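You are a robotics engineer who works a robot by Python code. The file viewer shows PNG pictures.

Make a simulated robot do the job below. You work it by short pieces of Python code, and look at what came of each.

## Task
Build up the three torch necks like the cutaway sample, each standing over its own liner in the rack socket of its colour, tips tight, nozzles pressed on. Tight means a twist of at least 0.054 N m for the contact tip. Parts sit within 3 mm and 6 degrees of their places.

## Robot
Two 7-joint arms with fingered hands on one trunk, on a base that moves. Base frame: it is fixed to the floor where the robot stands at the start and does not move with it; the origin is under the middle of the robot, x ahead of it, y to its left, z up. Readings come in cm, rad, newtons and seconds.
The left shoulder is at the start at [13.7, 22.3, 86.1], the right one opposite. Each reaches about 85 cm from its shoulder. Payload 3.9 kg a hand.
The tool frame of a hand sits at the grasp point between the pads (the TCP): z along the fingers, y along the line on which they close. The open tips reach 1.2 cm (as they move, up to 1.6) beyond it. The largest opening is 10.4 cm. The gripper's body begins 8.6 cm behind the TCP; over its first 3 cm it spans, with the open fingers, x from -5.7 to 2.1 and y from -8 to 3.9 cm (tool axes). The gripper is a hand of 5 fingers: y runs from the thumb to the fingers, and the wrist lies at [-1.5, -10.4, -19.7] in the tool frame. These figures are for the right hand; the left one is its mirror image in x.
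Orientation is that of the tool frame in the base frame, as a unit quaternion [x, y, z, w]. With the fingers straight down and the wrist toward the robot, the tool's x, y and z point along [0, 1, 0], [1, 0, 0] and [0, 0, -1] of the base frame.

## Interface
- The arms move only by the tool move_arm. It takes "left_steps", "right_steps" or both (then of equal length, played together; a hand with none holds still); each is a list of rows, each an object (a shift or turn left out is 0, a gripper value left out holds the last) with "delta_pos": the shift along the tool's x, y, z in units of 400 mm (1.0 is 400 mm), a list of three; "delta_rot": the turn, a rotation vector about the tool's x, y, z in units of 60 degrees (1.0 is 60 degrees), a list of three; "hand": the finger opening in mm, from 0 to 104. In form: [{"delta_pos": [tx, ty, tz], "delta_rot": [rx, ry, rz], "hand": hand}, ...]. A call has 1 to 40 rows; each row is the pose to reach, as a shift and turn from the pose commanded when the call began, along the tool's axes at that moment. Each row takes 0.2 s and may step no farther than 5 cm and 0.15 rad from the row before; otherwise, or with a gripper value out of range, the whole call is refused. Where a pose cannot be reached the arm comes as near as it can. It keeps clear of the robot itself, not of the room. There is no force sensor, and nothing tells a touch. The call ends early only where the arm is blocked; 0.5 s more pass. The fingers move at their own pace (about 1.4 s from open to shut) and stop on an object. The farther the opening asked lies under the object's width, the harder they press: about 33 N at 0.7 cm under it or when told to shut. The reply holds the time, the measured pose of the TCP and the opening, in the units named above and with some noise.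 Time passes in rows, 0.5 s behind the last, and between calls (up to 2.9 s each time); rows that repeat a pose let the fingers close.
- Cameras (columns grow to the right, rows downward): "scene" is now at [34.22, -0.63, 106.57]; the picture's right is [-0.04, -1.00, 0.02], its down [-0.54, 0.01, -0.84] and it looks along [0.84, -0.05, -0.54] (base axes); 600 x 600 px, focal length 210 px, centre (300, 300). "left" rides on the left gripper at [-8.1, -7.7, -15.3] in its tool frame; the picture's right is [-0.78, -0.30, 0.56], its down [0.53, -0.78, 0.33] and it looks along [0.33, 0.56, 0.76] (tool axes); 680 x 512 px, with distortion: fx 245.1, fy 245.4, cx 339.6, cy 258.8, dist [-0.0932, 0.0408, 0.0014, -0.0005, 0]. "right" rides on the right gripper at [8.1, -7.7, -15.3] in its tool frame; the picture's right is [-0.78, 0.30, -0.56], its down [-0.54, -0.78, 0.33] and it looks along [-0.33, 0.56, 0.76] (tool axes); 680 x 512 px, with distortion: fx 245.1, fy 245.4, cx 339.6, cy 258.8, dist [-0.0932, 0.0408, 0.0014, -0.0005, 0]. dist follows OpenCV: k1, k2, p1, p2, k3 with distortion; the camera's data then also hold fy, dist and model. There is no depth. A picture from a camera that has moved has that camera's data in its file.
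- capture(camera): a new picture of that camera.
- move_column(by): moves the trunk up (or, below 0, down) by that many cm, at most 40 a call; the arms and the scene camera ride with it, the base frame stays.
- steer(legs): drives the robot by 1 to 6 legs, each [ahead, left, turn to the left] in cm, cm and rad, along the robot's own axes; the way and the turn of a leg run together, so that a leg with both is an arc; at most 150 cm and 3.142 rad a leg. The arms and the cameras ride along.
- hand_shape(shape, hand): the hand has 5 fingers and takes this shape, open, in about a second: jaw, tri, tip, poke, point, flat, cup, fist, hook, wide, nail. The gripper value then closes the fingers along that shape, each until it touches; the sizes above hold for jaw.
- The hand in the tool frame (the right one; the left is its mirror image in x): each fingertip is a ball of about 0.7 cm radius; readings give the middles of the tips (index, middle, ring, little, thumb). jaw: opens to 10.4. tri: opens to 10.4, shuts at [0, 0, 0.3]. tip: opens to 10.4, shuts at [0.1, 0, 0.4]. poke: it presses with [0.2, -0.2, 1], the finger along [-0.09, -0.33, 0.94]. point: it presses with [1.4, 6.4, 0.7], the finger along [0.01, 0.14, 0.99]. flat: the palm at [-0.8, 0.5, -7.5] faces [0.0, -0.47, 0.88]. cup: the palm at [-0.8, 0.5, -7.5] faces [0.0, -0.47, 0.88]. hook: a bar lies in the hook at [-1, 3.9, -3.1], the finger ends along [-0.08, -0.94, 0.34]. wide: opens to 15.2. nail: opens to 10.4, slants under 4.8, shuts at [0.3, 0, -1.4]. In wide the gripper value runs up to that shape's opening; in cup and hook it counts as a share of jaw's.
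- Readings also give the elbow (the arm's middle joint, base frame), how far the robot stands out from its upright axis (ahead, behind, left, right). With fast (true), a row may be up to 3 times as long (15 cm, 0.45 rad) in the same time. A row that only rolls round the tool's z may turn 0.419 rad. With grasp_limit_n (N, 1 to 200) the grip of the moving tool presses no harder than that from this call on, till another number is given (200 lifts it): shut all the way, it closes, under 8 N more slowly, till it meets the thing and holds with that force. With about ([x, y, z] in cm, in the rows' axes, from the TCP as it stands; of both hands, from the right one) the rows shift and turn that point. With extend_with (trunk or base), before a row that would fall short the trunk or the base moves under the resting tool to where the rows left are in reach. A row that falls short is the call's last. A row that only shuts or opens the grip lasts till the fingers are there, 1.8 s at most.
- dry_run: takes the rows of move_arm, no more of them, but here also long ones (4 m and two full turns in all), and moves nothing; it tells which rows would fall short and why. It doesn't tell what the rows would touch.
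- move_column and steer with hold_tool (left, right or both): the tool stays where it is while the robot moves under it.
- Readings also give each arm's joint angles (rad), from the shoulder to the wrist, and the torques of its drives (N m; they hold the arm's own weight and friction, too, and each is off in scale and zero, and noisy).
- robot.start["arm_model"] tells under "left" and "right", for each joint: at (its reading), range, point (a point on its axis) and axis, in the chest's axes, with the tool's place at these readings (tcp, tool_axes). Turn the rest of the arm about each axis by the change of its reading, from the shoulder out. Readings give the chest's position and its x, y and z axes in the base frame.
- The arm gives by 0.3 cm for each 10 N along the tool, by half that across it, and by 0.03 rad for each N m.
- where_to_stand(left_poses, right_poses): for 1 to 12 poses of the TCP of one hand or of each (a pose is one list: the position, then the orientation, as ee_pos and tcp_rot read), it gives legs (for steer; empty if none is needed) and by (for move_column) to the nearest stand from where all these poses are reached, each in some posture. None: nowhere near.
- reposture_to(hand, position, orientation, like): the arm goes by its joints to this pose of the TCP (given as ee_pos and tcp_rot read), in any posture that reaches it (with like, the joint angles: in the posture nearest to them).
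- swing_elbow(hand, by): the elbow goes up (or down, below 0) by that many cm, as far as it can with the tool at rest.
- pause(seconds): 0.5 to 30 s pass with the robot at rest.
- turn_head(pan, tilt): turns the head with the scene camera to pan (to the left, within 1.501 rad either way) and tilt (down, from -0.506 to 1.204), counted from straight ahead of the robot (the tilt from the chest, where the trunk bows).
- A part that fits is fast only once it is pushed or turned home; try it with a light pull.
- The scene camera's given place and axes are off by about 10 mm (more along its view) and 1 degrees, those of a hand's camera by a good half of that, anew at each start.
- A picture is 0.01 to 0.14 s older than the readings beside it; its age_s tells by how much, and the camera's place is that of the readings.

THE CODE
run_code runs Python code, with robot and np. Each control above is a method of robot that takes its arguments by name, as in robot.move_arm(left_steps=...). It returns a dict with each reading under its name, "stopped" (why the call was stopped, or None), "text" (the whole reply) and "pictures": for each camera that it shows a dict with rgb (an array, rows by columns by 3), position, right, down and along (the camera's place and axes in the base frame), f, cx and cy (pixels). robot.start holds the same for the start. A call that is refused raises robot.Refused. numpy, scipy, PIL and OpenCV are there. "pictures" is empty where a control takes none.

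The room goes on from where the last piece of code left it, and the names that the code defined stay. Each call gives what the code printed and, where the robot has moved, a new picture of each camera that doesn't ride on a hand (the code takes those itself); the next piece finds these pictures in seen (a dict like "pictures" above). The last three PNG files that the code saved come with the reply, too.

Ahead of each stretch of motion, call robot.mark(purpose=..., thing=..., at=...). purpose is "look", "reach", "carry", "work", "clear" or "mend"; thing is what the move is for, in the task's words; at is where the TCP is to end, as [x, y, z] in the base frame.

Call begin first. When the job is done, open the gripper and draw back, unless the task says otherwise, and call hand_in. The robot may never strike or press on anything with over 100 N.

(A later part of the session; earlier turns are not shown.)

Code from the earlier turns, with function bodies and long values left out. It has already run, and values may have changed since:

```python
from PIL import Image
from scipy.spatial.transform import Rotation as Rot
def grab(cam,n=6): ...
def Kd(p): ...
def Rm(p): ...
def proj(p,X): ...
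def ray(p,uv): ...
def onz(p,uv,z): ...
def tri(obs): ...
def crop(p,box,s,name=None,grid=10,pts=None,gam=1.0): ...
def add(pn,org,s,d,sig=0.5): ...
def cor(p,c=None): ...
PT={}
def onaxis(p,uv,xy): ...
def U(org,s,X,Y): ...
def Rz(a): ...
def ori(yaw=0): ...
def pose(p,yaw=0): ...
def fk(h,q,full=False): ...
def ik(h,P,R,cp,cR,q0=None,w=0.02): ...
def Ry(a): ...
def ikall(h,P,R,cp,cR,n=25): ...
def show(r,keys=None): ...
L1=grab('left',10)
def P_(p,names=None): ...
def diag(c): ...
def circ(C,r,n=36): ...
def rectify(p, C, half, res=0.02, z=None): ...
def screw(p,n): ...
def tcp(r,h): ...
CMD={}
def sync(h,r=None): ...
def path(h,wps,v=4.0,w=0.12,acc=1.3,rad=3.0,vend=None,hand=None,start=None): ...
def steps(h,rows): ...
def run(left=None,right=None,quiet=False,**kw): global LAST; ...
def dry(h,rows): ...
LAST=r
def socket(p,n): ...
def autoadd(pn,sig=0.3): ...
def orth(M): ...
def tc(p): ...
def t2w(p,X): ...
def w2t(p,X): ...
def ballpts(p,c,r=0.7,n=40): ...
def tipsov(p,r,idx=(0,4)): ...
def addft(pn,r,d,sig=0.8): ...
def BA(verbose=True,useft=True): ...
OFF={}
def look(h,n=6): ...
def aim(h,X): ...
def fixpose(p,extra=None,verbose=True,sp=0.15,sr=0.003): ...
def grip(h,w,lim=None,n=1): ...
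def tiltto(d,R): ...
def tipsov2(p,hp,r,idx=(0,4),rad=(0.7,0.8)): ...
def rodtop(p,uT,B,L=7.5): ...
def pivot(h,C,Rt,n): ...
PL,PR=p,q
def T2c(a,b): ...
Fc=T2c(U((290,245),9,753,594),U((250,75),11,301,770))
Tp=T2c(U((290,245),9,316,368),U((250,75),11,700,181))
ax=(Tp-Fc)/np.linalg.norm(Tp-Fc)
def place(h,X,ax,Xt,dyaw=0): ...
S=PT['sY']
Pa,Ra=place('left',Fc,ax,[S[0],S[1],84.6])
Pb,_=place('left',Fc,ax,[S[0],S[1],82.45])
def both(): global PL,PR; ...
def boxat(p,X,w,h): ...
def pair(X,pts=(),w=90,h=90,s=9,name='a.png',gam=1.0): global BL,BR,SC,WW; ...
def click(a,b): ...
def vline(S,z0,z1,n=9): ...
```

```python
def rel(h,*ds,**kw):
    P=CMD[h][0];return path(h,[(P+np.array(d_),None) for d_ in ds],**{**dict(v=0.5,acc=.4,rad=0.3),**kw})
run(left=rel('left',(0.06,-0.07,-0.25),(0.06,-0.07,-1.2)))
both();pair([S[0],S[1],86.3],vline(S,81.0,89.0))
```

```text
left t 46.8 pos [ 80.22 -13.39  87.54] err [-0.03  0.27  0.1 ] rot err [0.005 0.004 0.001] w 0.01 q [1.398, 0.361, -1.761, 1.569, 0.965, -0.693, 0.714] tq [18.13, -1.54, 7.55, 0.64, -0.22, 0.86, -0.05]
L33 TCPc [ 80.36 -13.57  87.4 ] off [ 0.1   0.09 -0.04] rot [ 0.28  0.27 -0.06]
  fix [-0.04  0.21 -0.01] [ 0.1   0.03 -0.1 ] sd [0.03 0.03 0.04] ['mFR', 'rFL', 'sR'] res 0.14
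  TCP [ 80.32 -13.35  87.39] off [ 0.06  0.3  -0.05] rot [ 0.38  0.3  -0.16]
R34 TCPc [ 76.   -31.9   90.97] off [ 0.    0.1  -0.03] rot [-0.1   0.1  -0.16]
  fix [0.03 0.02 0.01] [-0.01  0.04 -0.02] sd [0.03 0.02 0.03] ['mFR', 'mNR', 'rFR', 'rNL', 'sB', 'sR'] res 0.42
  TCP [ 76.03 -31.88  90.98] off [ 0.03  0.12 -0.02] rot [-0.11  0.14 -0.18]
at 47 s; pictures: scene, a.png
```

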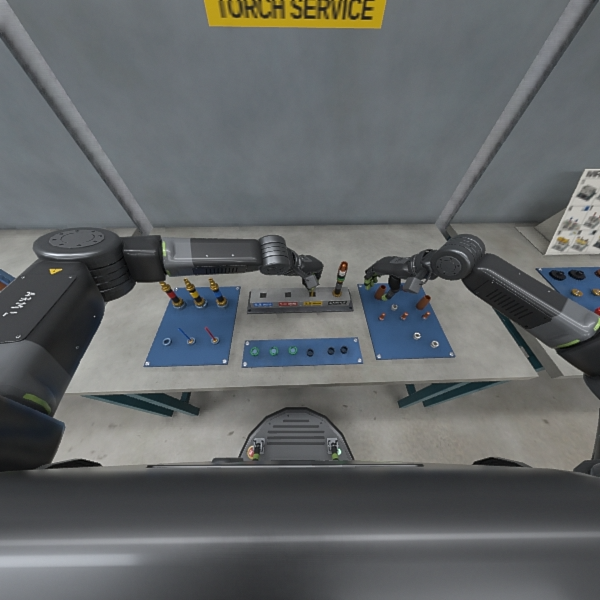

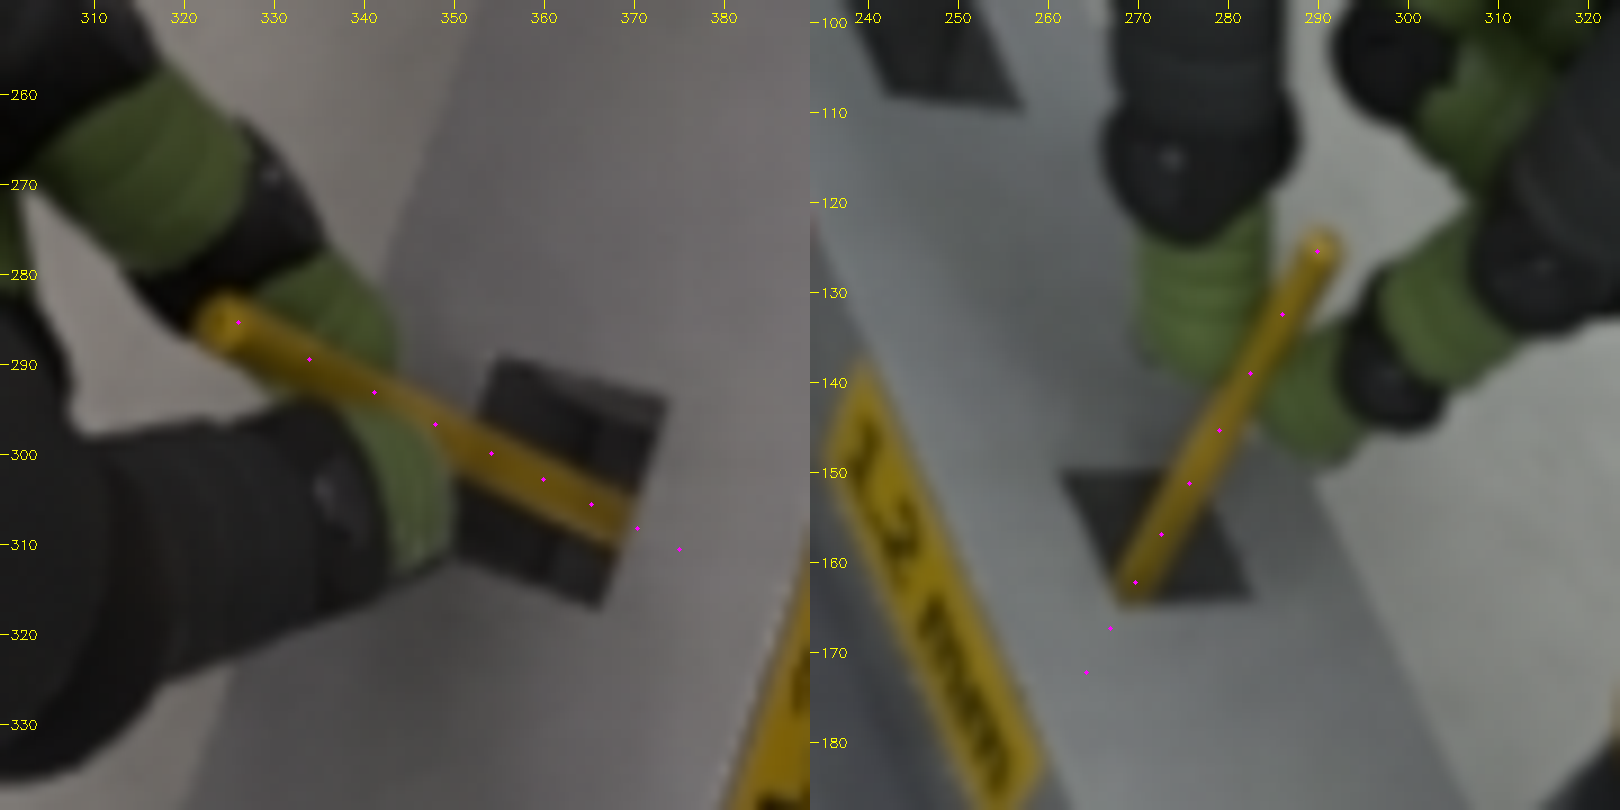

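```python
OFFL=np.array([-0.13,0.22,0.1])
def release(h,w,up=2.5,n=2):
    P,R=CMD[h];return [(P,R,w)]*n
def to_liner(c):
    X=(PT['lb'+c]+PT['lt'+c])/2;tgt=np.array([X[0],X[1],86.9])-ori(-45)@np.array([-0.0,-0.02,0])
    P,R=CMD['left']
    robot.mark(purpose='clear',thing='liner in its socket',at=(P+[0,0,5]).tolist())
    run(left=[(P,R,18)],quiet=True)
    robot.mark(purpose='reach',thing={'R':'red','B':'blue'}[c]+' liner',at=tgt.tolist())
    g=tgt-OFFL
    rows=path('left',[(P+[0,0,5.5],None),(np.r_[g[:2]+[1,-2],93.5],-45),(g+[0,0,4],None),(g,None)],v=3.8,acc=1.0,rad=2,vend=0.5)
    run(left=rows);print(LAST['left_fingertips'])
    both()
    print('liner in tool',w2t(PL,PT['lb'+c]),w2t(PL,PT['lt'+c]))
    a=crop(PL,(300,255,390,345),9,pts=list(tipsov(PL,LAST))+list(proj(cor(PL),[PT['lb'+c],PT['lt'+c]])))
    return a
a=to_liner('R')
b=crop(PR,boxat(PR,[S[0],S[1],86.3],90,90),9,pts=proj(cor(PR),vline(S,81,89)))
Image.fromarray(np.hstack([a,b])).save('a.png')
```

```text
left t 53.0 pos [65.13 15.32 86.88] err [0.03 0.33 0.08] rot err [-0.001  0.002  0.   ] w 2.15 q [1.438, 1.321, -1.95, 2.199, 1.023, -0.548, 0.298] tq [9.2, 0.53, 5.95, 1.85, 0.04, 0.77, -0.11]
[[0.0, 1.67, 0.43], [0.89, -0.43, -4.7], [2.57, -0.71, -5.54], [3.58, -0.83, -6.24], [-0.01, -1.68, 0.33]]
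L35 TCPc [65.04 15.11 86.92] off [-0.07  0.12  0.12] rot [-0.13  0.21 -0.05]
  fix [-0.07  0.13 -0.05] [0.05 0.02 0.06] sd [0.03 0.03 0.07] ['mFL', 'mNL', 'lNR', 'sB', 'sR'] res 0.24
  TCP [64.97 15.24 86.87] off [-0.14  0.25  0.07] rot [-0.07  0.23  0.01]
R36 TCPc [ 75.98 -31.85  90.89] off [-0.02  0.15 -0.11] rot [-0.27  0.02 -0.16]
  fix [-0.01  0.06  0.12] [ 0.04  0.06 -0.01] sd [0.03 0.02 0.03] ['mFR', 'mNR', 'rFR', 'rNL', 'sB', 'sR'] res 0.44
  TCP [ 75.96 -31.79  91.01] off [-0.04  0.21  0.01] rot [-0.22  0.08 -0.17]
liner in tool [0.007 0.016 5.615] [-0.021 -0.002 -1.815]
at 53 s; pictures: scene, a.png
```

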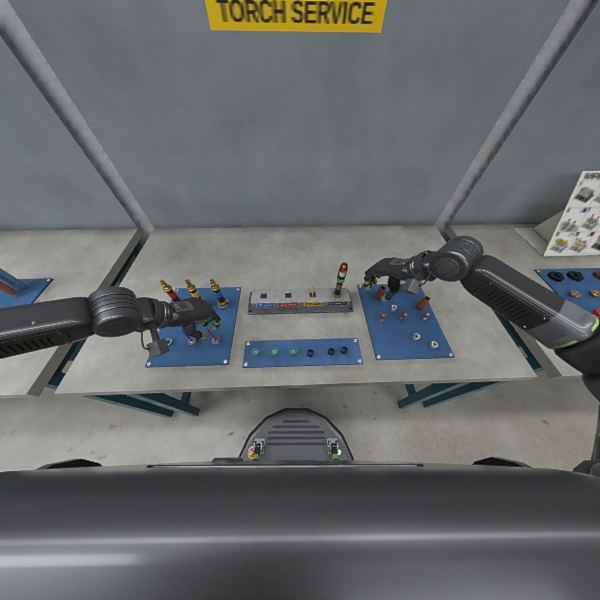

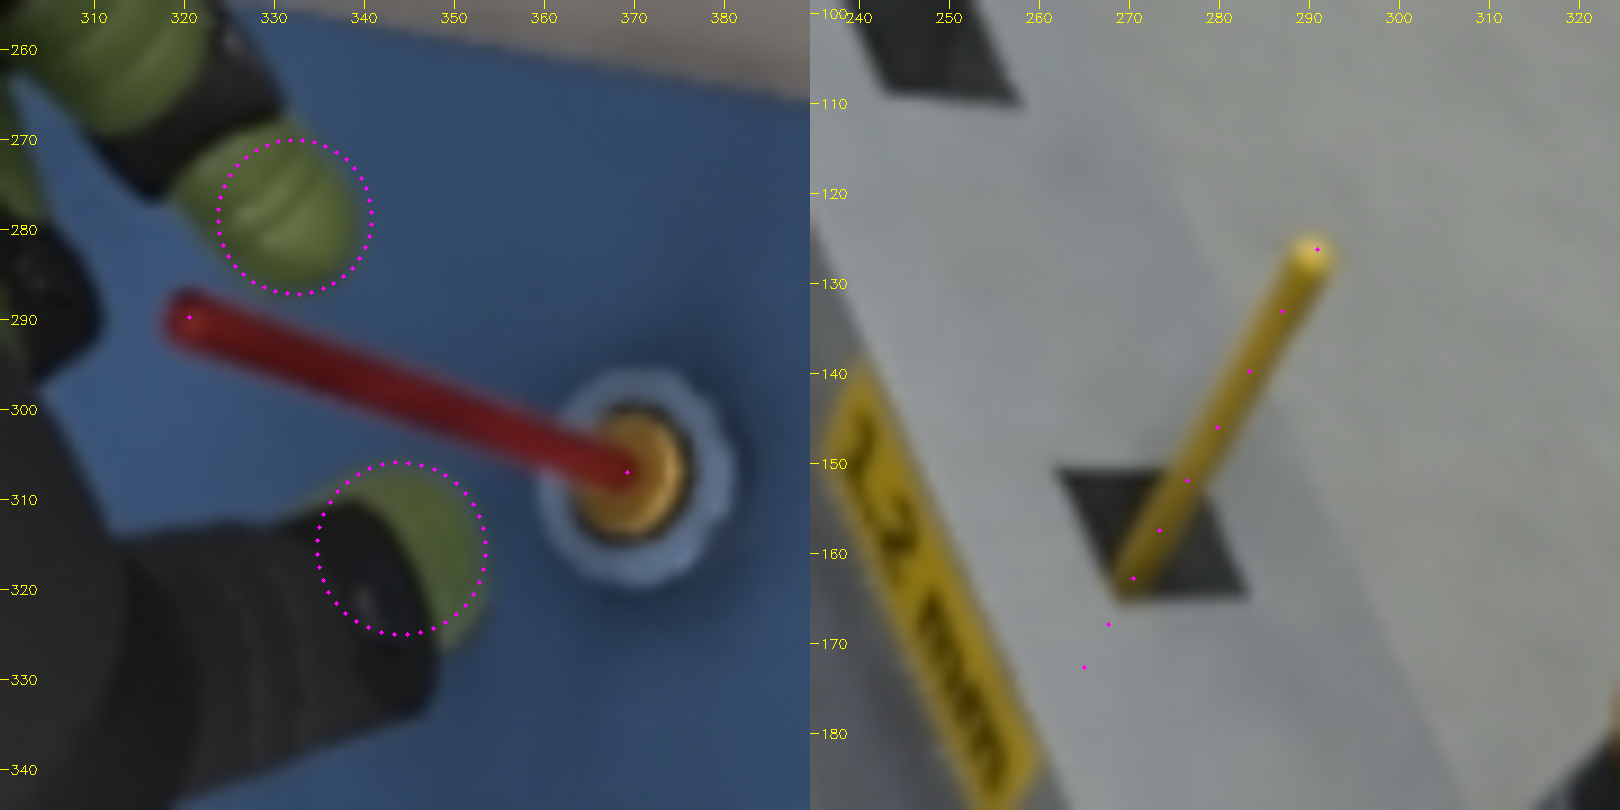

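```python
grip('left',2,5)
p=look('left');fixpose(p)
crop(p,(300,255,390,345),9,'a.png',pts=list(tipsov(p,LAST))+list(proj(cor(p),[PT['lbR'],PT['ltR']])))
```

```text
left t 54.7 pos [65.16 15.33 86.92] err [0.06 0.34 0.12] rot err [-0.001  0.002  0.   ] w 0.08 q [1.44, 1.321, -1.95, 2.199, 1.025, -0.548, 0.297] tq [9.63, 0.91, 5.97, 1.74, 0.1, 0.72, -0.09]
  tips [-0.11, 0.63, 0.47] [0.8, -0.42, -5.09] [0.01, -0.91, 0.35]
L37 TCPc [65.06 15.12 86.97] off [-0.05  0.13  0.17] rot [-0.11  0.17 -0.07]
  fix [-0.06  0.14 -0.06] [0.05 0.01 0.06] sd [0.03 0.03 0.07] ['mFL', 'mNL', 'lNR', 'sB', 'sR'] res 0.19
  TCP [64.99 15.26 86.91] off [-0.11  0.26  0.11] rot [-0.06  0.19 -0.01]
at 55 s; pictures: scene, a.png
```

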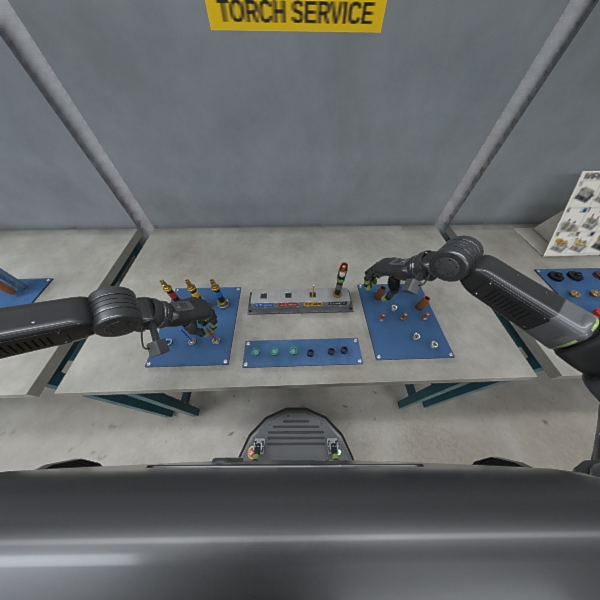

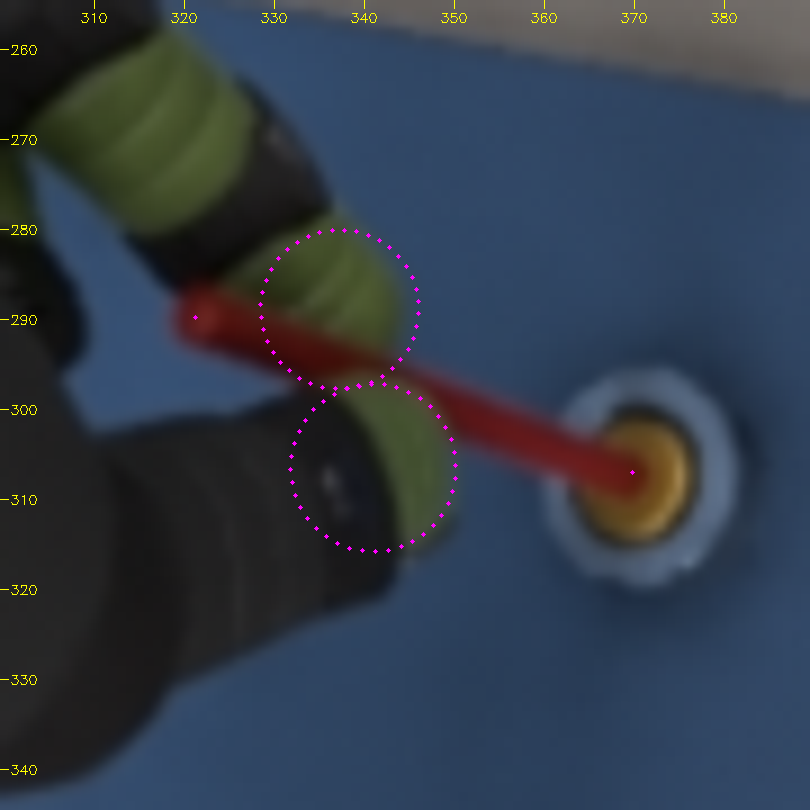

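```python
OFFR=np.array([0.04,0.24,0.0])
def patch(p,box=(355,295,385,320)):return p['rgb'][box[1]:box[3],box[0]:box[2]]
def carry_liner(c):
    S=PT['s'+c];hov=np.array([S[0],S[1],91.6])
    robot.mark(purpose='carry',thing={'R':'red','B':'blue'}[c]+' liner',at=[S[0],S[1],87.2])
    P=CMD['left'][0]
    run(left=path('left',[(P+[0,0,2.2],None)],v=1.2,acc=.6,vend=1.5),quiet=True)
    p=look('left',2);v=p['rgb'][303:312,372:377].mean((0,1));print('foot colour',v)
    if not v[0]>v[2]*1.3:
        crop(p,(300,255,390,345),9,'a.png');print('not held?');return
    top=96.8 if c=='B' else 92.6
    mid=[(np.r_[P[:2],top],None)]+([((69,12,96.8),None)] if c=='B' else [])+[(hov-OFFR+[-1.5,2,1.2],None),(hov-OFFR,None)]
    run(left=path('left',mid,v=3.5,acc=.8,rad=2.5));print(LAST['left_fingertips'])
    both();pair([S[0],S[1],88.8],vline(S,85,93))
carry_liner('R')
```

```text
L38 TCPc [65.02 15.16 89.26] off [-0.09  0.17  0.26] rot [ 0.05  0.06 -0.04]
foot colour [106.989  83.522  53.822]
left t 59.2 pos [79.79 -5.75 91.8 ] err [0.02 0.19 0.2 ] rot err [0.002 0.001 0.   ] w 0.01 q [1.534, 0.55, -1.785, 1.726, 1.136, -0.763, 0.583] tq [17.37, -0.32, 7.6, 0.35, -0.12, 0.86, -0.08]
[[-0.11, 0.63, 0.47], [0.82, -0.26, -5.64], [2.51, -0.65, -6.38], [3.63, -0.57, -6.9], [0.01, -0.91, 0.35]]
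L39 TCPc [79.84 -5.8  91.68] off [0.07 0.14 0.08] rot [ 0.05  0.16 -0.02]
  fix [-0.06  0.13 -0.03] [ 0.08  0.02 -0.13] sd [0.04 0.04 0.03] ['mFR', 'lFR', 'sB'] res 0.12
  TCP [79.78 -5.67 91.65] off [0.01 0.26 0.05] rot [ 0.13  0.18 -0.14]
R40 TCPc [ 76.12 -31.92  90.98] off [ 0.12  0.08 -0.02] rot [-0.17  0.09 -0.24]
  fix [-0.09  0.03 -0.01] [0.02 0.06 0.07] sd [0.03 0.02 0.03] ['mFR', 'mNR', 'rFR', 'rNL', 'sB'] res 0.33
  TCP [ 76.03 -31.88  90.96] off [ 0.03  0.12 -0.04] rot [-0.14  0.15 -0.17]
at 59 s; pictures: scene, a.png
```

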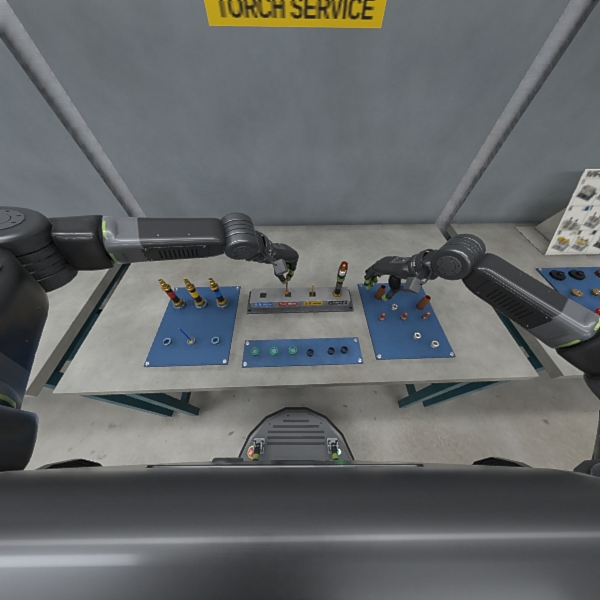

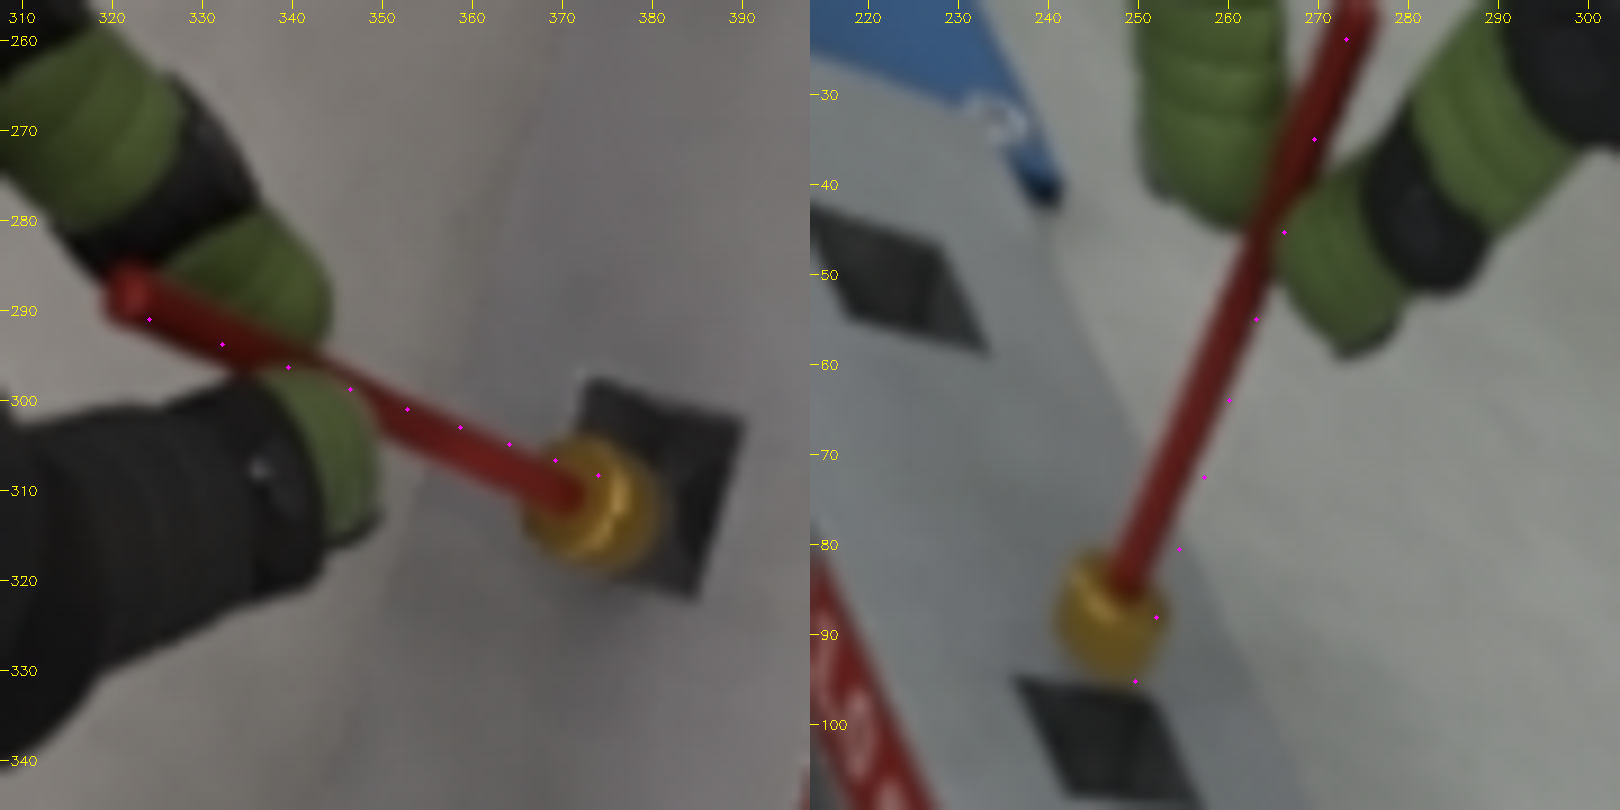

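```python
def onplane(a,b1,b2):
    l=cor(PL);r=cor(PR);v=ray(l,U(BL[:2],SC,*a));n=np.cross(ray(r,U(BR[:2],SC,b1[0]-WW,b1[1])),ray(r,U(BR[:2],SC,b2[0]-WW,b2[1])))
    X=l['position']+v*((r['position']-l['position'])@n)/(v@n);print(X.round(2),'in left tool',w2t(PL,X).round(2));return X
S=PT['sR']
Fc=click((591,506),(1112,617));Tp=onplane((130,294),(1128,590),(1352,10))
ax=(Tp-Fc)/np.linalg.norm(Tp-Fc);print(np.linalg.norm(Tp-Fc),ax,np.degrees(np.arccos(ax[2])),Fc-S)
Pa,Ra=place('left',Fc,ax,[S[0],S[1],84.6]);Pb,_=place('left',Fc,ax,[S[0],S[1],82.45])
assert abs(np.linalg.norm(Tp-Fc)-7.8)<0.35
run(left=path('left',[(Pa,Ra),(Pb,None)],v=0.8,w=0.04,acc=.5,rad=0.6))
both();pair([S[0],S[1],86.6],vline(S,82.2,90.2))
```

```text
[79.44 -5.37 85.61] res [[0.0, 0.0], [0.0, -0.0]] in left tool [-0.02 -0.43  6.04]
[79.71 -5.83 93.44] in left tool [-0.16  0.06 -1.79]
7.847113960574985 [ 0.034 -0.059  0.998] 3.905027667918672 [-0.369  0.327  1.651]
left t 60.9 pos [79.96 -5.65 88.68] err [0.03 0.26 0.23] rot err [ 0.006 -0.     0.003] w 0.01 q [1.442, 0.569, -1.796, 1.709, 1.0, -0.658, 0.635] tq [17.58, -0.94, 7.62, 0.87, -0.18, 0.77, -0.03]
L41 TCPc [79.95 -5.77 88.53] off [0.02 0.14 0.08] rot [0.27 0.12 0.04]
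  fix [ 0.    0.19 -0.05] [ 0.12 -0.   -0.08] sd [0.03 0.04 0.03] ['mFR', 'lFR', 'sB'] res 0.13
  TCP [79.95 -5.57 88.49] off [0.02 0.33 0.04] rot [ 0.39  0.12 -0.04]
R42 TCPc [ 76.11 -31.91  90.96] off [ 0.11  0.09 -0.04] rot [-0.19  0.1  -0.23]
  fix [-0.09  0.02 -0.03] [0.09 0.09 0.05] sd [0.03 0.02 0.03] ['mFR', 'mNR', 'rFR', 'rNL', 'sB'] res 0.36
  TCP [ 76.03 -31.89  90.92] off [ 0.03  0.11 -0.08] rot [-0.1   0.18 -0.18]
at 61 s; pictures: scene, a.png
```

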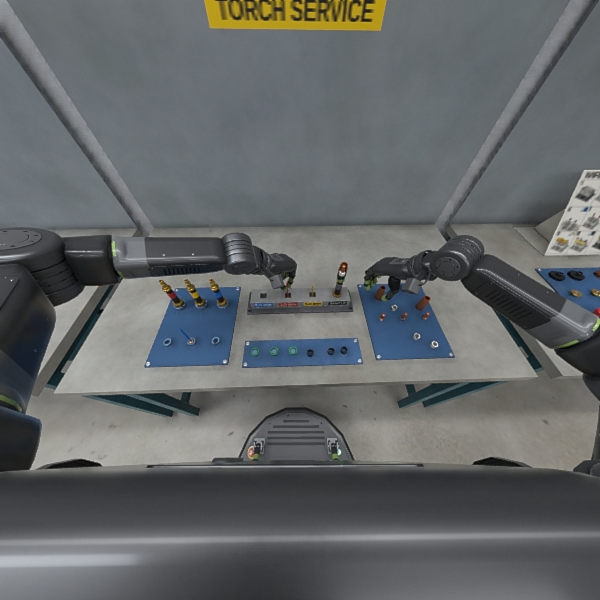

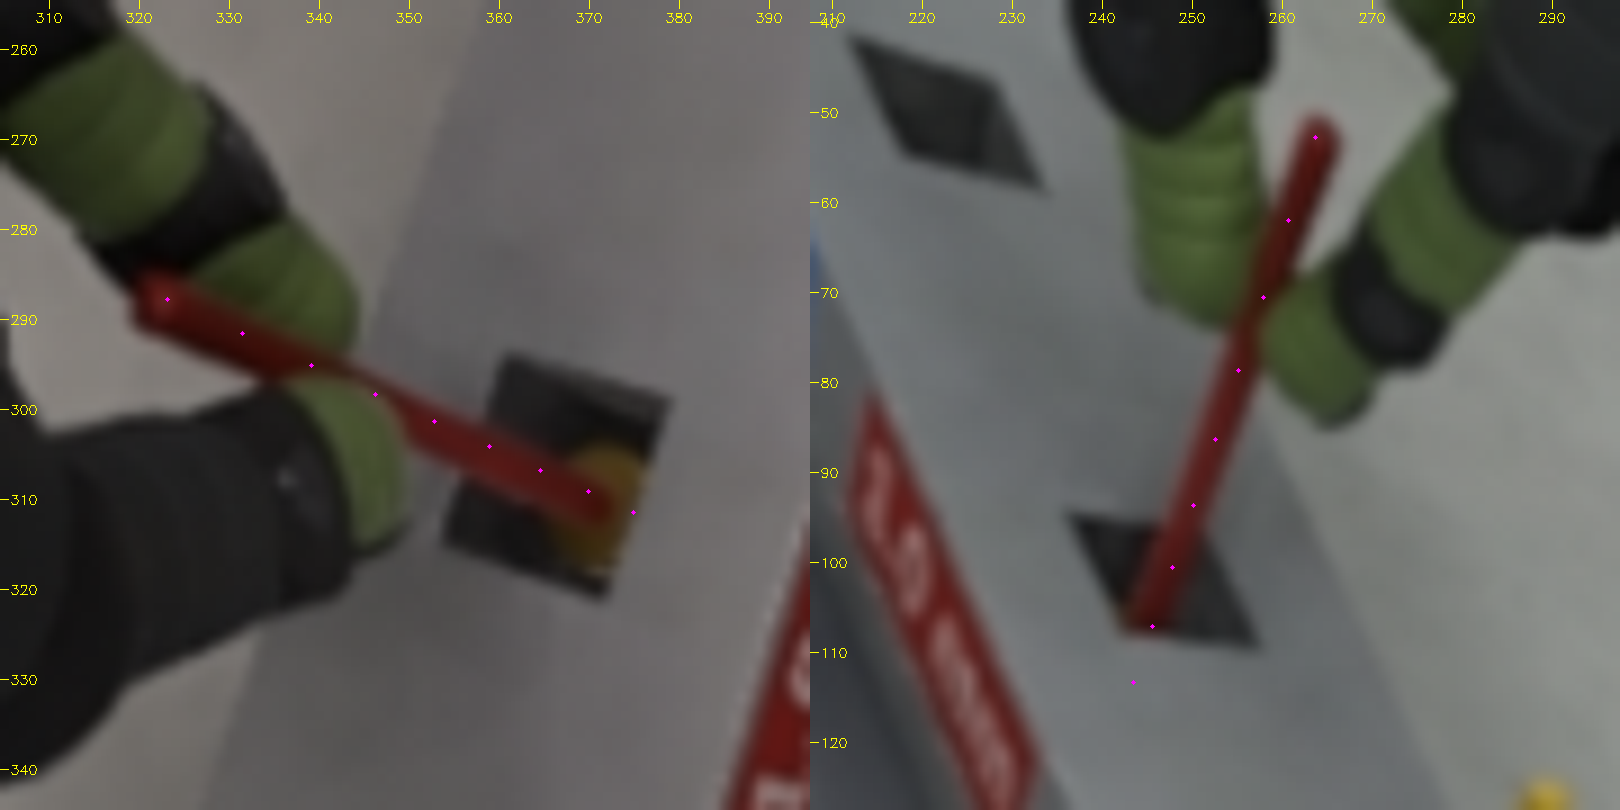

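```python
run(left=rel('left',(0.0,-0.08,-0.25),(-0.02,-0.1,-1.25)))
both();pair([S[0],S[1],86.3],vline(S,81.0,89.0))
```

```text
left t 62.0 pos [79.95 -5.77 87.16] err [ 0.04  0.24 -0.04] rot err [ 0.007  0.002 -0.001] w 0.01 q [1.414, 0.562, -1.798, 1.691, 0.972, -0.642, 0.639] tq [17.25, -0.77, 7.59, 0.51, -0.23, 0.86, -0.03]
L43 TCPc [79.91 -5.74 87.18] off [-0.    0.27 -0.02] rot [ 0.37  0.1  -0.1 ]
  fix [0.01 0.11 0.01] [ 0.06  0.03 -0.02] sd [0.03 0.03 0.03] ['mFR', 'lFR', 'sB'] res 0.17
  TCP [79.93 -5.63 87.19] off [ 0.01  0.37 -0.02] rot [ 0.42  0.14 -0.12]
R44 TCPc [ 76.12 -31.89  90.98] off [ 0.12  0.11 -0.02] rot [-0.16  0.08 -0.23]
  fix [-0.11  0.06 -0.01] [-0.02 -0.03  0.14] sd [0.03 0.03 0.05] ['mFR', 'mNR', 'rFR', 'rNL'] res 0.28
  TCP [ 76.01 -31.84  90.97] off [ 0.01  0.16 -0.03] rot [-0.18  0.05 -0.09]
at 62 s; pictures: scene, a.png
```

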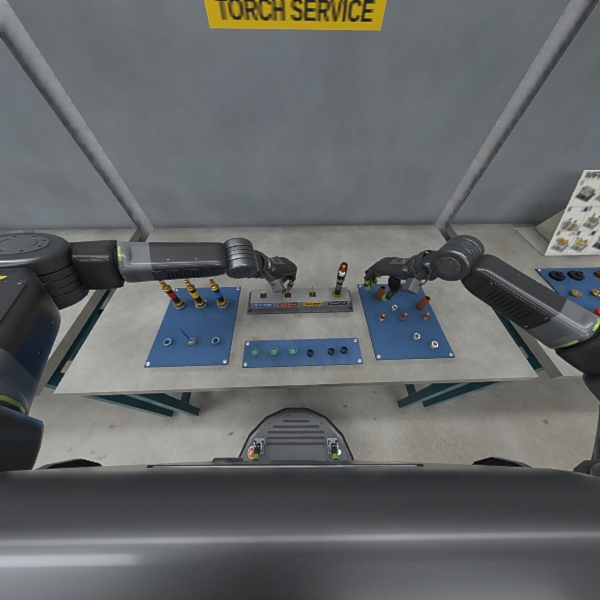

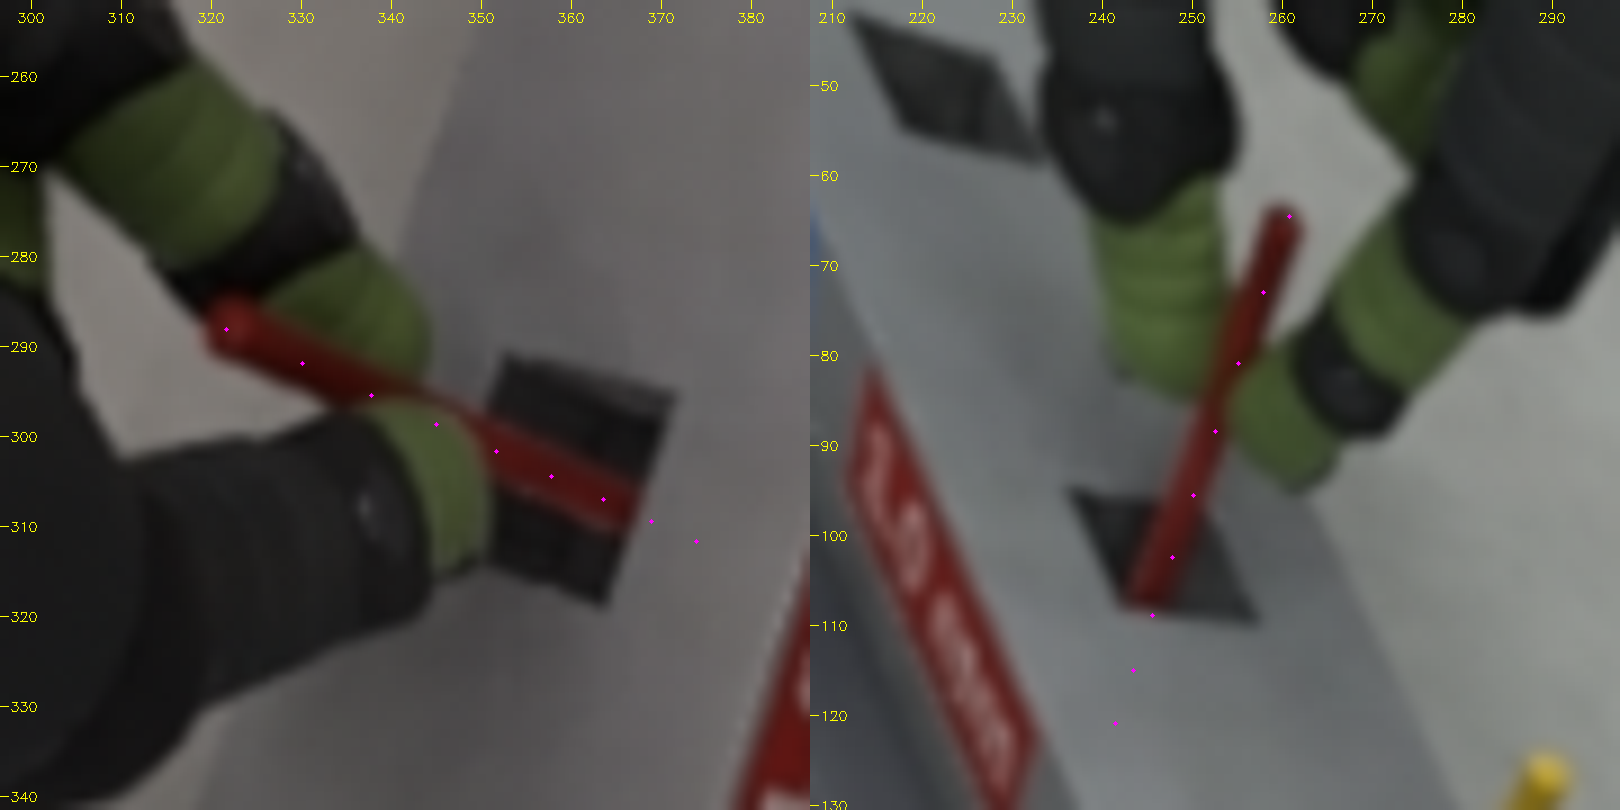

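```python
a=to_liner('B')
b=crop(PR,boxat(PR,[S[0],S[1],86.3],90,90),9,pts=proj(cor(PR),vline(S,81,89)))
Image.fromarray(np.hstack([a,b])).save('a.png')
```

```text
left t 68.4 pos [64.71 22.17 87.  ] err [-0.1   0.22  0.2 ] rot err [ 0.002 -0.004  0.   ] w 1.5 q [1.456, 1.491, -1.937, 2.114, 1.41, -0.511, -0.194] tq [7.53, 1.27, 6.36, 1.49, 0.09, 0.81, 0.01]
[[0.02, 1.6, 0.51], [0.92, -0.39, -4.7], [2.52, -0.59, -5.51], [3.69, -0.81, -6.12], [0.06, -1.67, 0.28]]
L45 TCPc [64.9  22.1  87.01] off [0.09 0.15 0.21] rot [ 0.04 -0.26 -0.04]
  fix [-0.19  0.07 -0.15] [0.06 0.06 0.02] sd [0.02 0.03 0.03] ['mFL', 'mNL', 'lNR', 'lNL', 'sB', 'sY'] res 0.25
  TCP [64.71 22.16 86.86] off [-0.1   0.21  0.06] rot [ 0.1  -0.2  -0.02]
R46 TCPc [ 75.9  -31.79  91.  ] off [-0.1   0.21 -0.  ] rot [-0.24  0.04 -0.13]
  fix [0.04 0.05 0.04] [ 0.01  0.   -0.03] sd [0.03 0.02 0.03] ['mFR', 'mNR', 'rFR', 'rNL', 'sB'] res 0.32
  TCP [ 75.94 -31.75  91.04] off [-0.06  0.25  0.04] rot [-0.23  0.04 -0.16]
liner in tool [-0.031 -0.063  5.619] [-0.011 -0.031 -1.829]
at 68 s; pictures: scene, a.png
```

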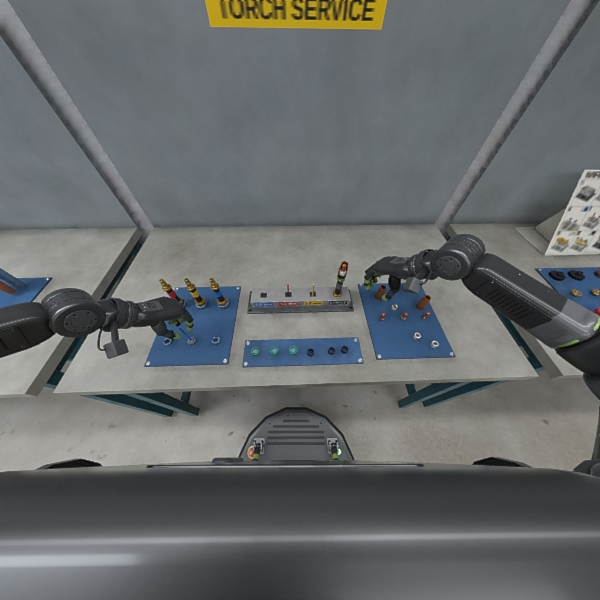

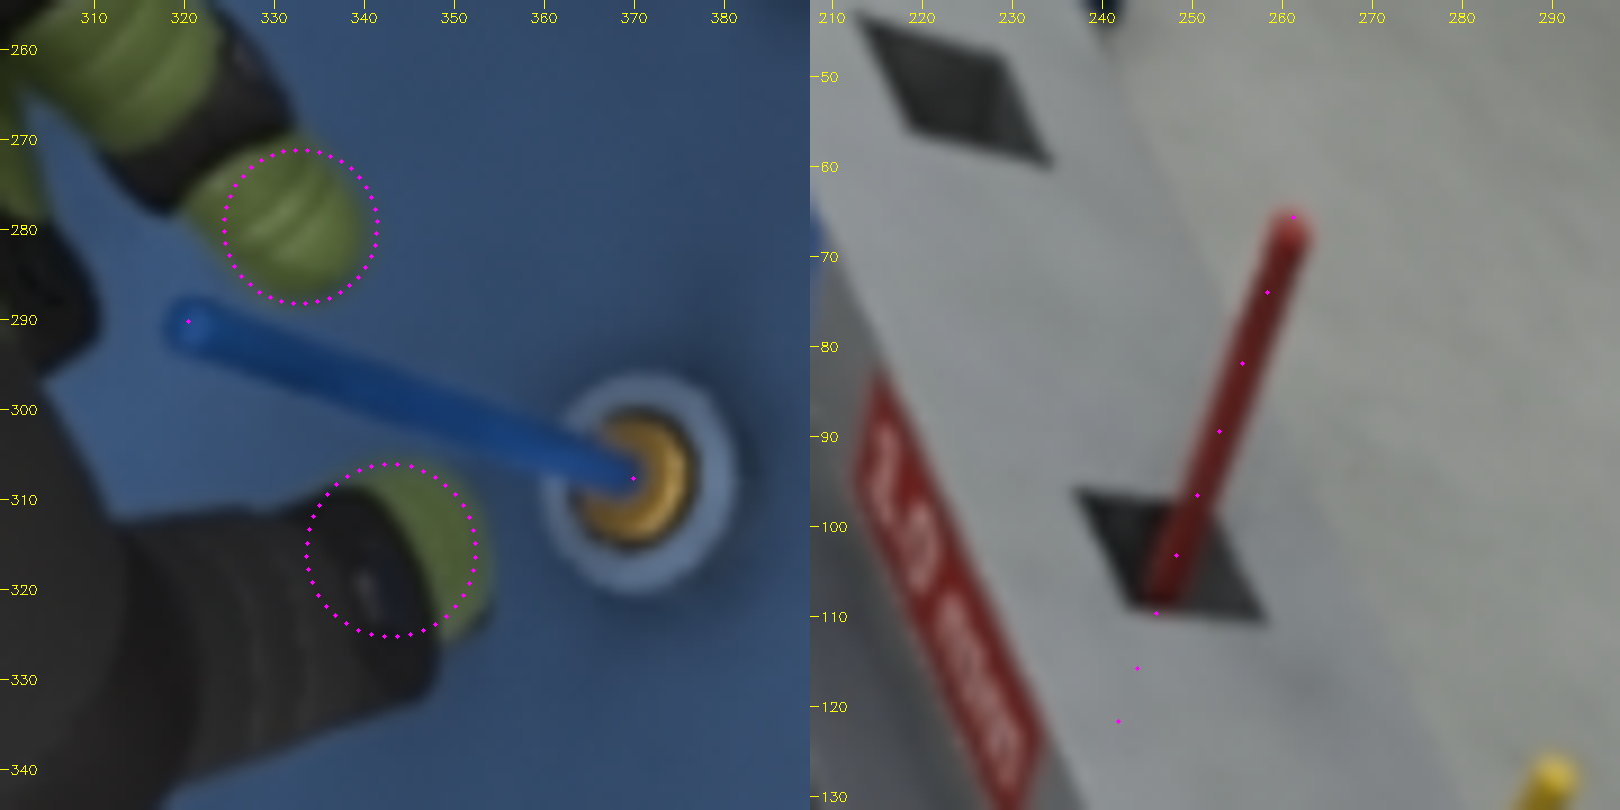

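```python
grip('left',2,5)
p=look('left',3)
crop(p,(300,255,390,345),9,'b.png')
S=PT['sB'];hov=np.array([S[0],S[1],91.4]);P=CMD['left'][0]
robot.mark(purpose='carry',thing='blue liner',at=[S[0],S[1],87.2])
run(left=path('left',[(P+[0,0,2.2],None)],v=1.2,acc=.6,vend=1.5),quiet=True)
p=look('left',2);v=p['rgb'][303:312,372:377].mean((0,1));print('foot colour',v)
if v[0]>v[2]*1.3:
    run(left=path('left',[(P+[1,-1.5,5.3],None),((69.5,10.5,92.6),None),(hov-OFFR+[-1.5,1,1.0],None),(hov-OFFR,None)],v=3.5,acc=.8,rad=2.5));print(LAST['left_fingertips'])
    both();pair([S[0],S[1],88.3],vline(S,85,93))
```

```text
left t 69.5 pos [64.7  22.17 87.01] err [-0.11  0.22  0.21] rot err [ 0.002 -0.004  0.   ] w 0.04 q [1.456, 1.492, -1.937, 2.114, 1.41, -0.511, -0.194] tq [7.65, 0.86, 6.17, 1.12, 0.17, 0.91, -0.04]
  tips [-0.11, 0.49, 0.38] [0.74, -0.36, -4.95] [0.04, -1.01, 0.31]
L47 TCPc [64.9  22.1  87.02] off [0.08 0.15 0.22] rot [ 0.03 -0.28 -0.02]
L48 TCPc [64.75 22.1  89.09] off [-0.06  0.15  0.09] rot [ 0.1  -0.23  0.01]
foot colour [93.544 87.056 72.656]
at 71 s; pictures: scene, b.png
```

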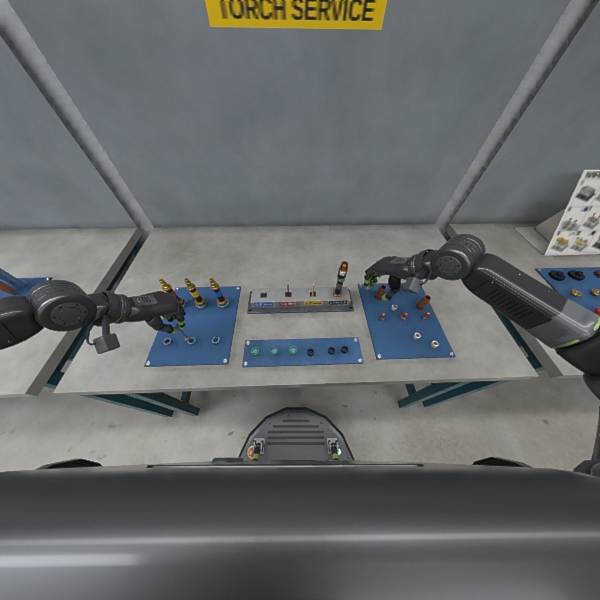

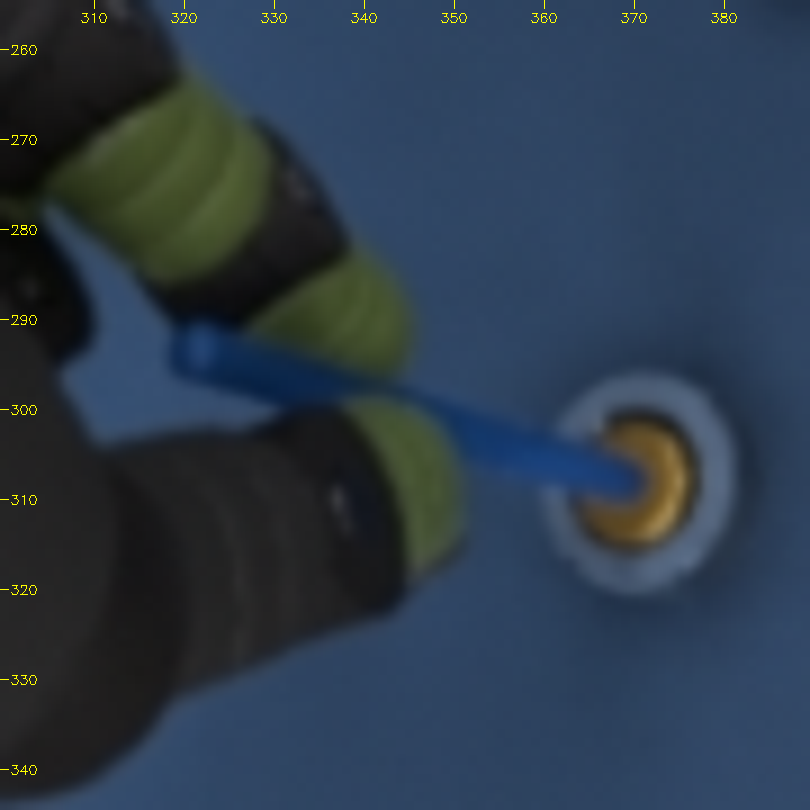

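```python
p=look('left',4);crop(p,(300,255,400,345),9,'a.png')
```

```text
L49 TCPc [64.75 22.1  89.09] off [-0.06  0.15  0.09] rot [ 0.1  -0.23  0.01]
at 71 s; pictures: a.png
```

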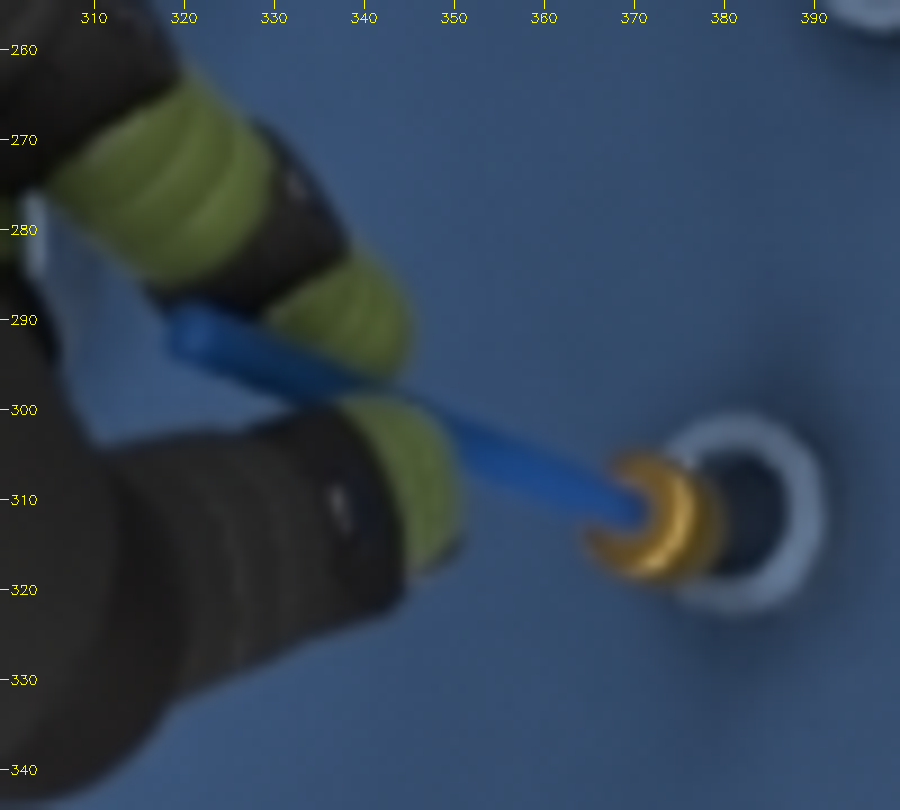

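```python
run(left=path('left',[(P+[1,-1.5,5.3],None),((69.5,10.5,92.6),None),(hov-OFFR+[-1.5,1,1.0],None),(hov-OFFR,None)],v=3.5,acc=.8,rad=2.5));print(LAST['left_fingertips'])
both()
BL=boxat(PL,[S[0],S[1],88.3],90,90);b=boxat(PR,[S[0],S[1],86],90,90);BR=(b[0],0,b[2],90);SC=9;WW=810
pts=vline(S,85,93)
Image.fromarray(np.hstack([crop(PL,BL,9,pts=proj(cor(PL),pts)),crop(PR,BR,9,pts=proj(cor(PR),pts))])).save('a.png')
```

```text
left t 73.8 pos [79.41  2.16 91.63] err [-0.06  0.11  0.23] rot err [0.002 0.001 0.003] w 0.04 q [1.562, 0.757, -1.831, 1.796, 1.234, -0.691, 0.408] tq [16.31, -0.24, 7.5, 0.33, -0.13, 0.79, 0.01]
[[-0.11, 0.49, 0.38], [0.86, -0.29, -5.74], [2.42, -0.54, -6.41], [3.6, -0.58, -7.06], [0.04, -1.01, 0.31]]
L50 TCPc [79.47  2.14 91.52] off [0.01 0.09 0.12] rot [ 0.09  0.01 -0.07]
  fix [-0.11  0.11 -0.05] [ 0.02 -0.02 -0.1 ] sd [0.04 0.04 0.04] ['mFL', 'mFR', 'lFR'] res 0.29
  TCP [79.36  2.26 91.47] off [-0.1   0.21  0.07] rot [ 0.1  -0.02 -0.17]
R51 TCPc [ 76.17 -31.89  91.  ] off [0.17 0.11 0.  ] rot [-0.09  0.05 -0.23]
  fix [-0.15  0.05 -0.03] [-0.02 -0.02  0.12] sd [0.03 0.03 0.05] ['mFR', 'mNR', 'rFR', 'rNL'] res 0.23
  TCP [ 76.01 -31.84  90.97] off [ 0.01  0.16 -0.03] rot [-0.11  0.02 -0.11]
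at 74 s; pictures: scene, a.png
```

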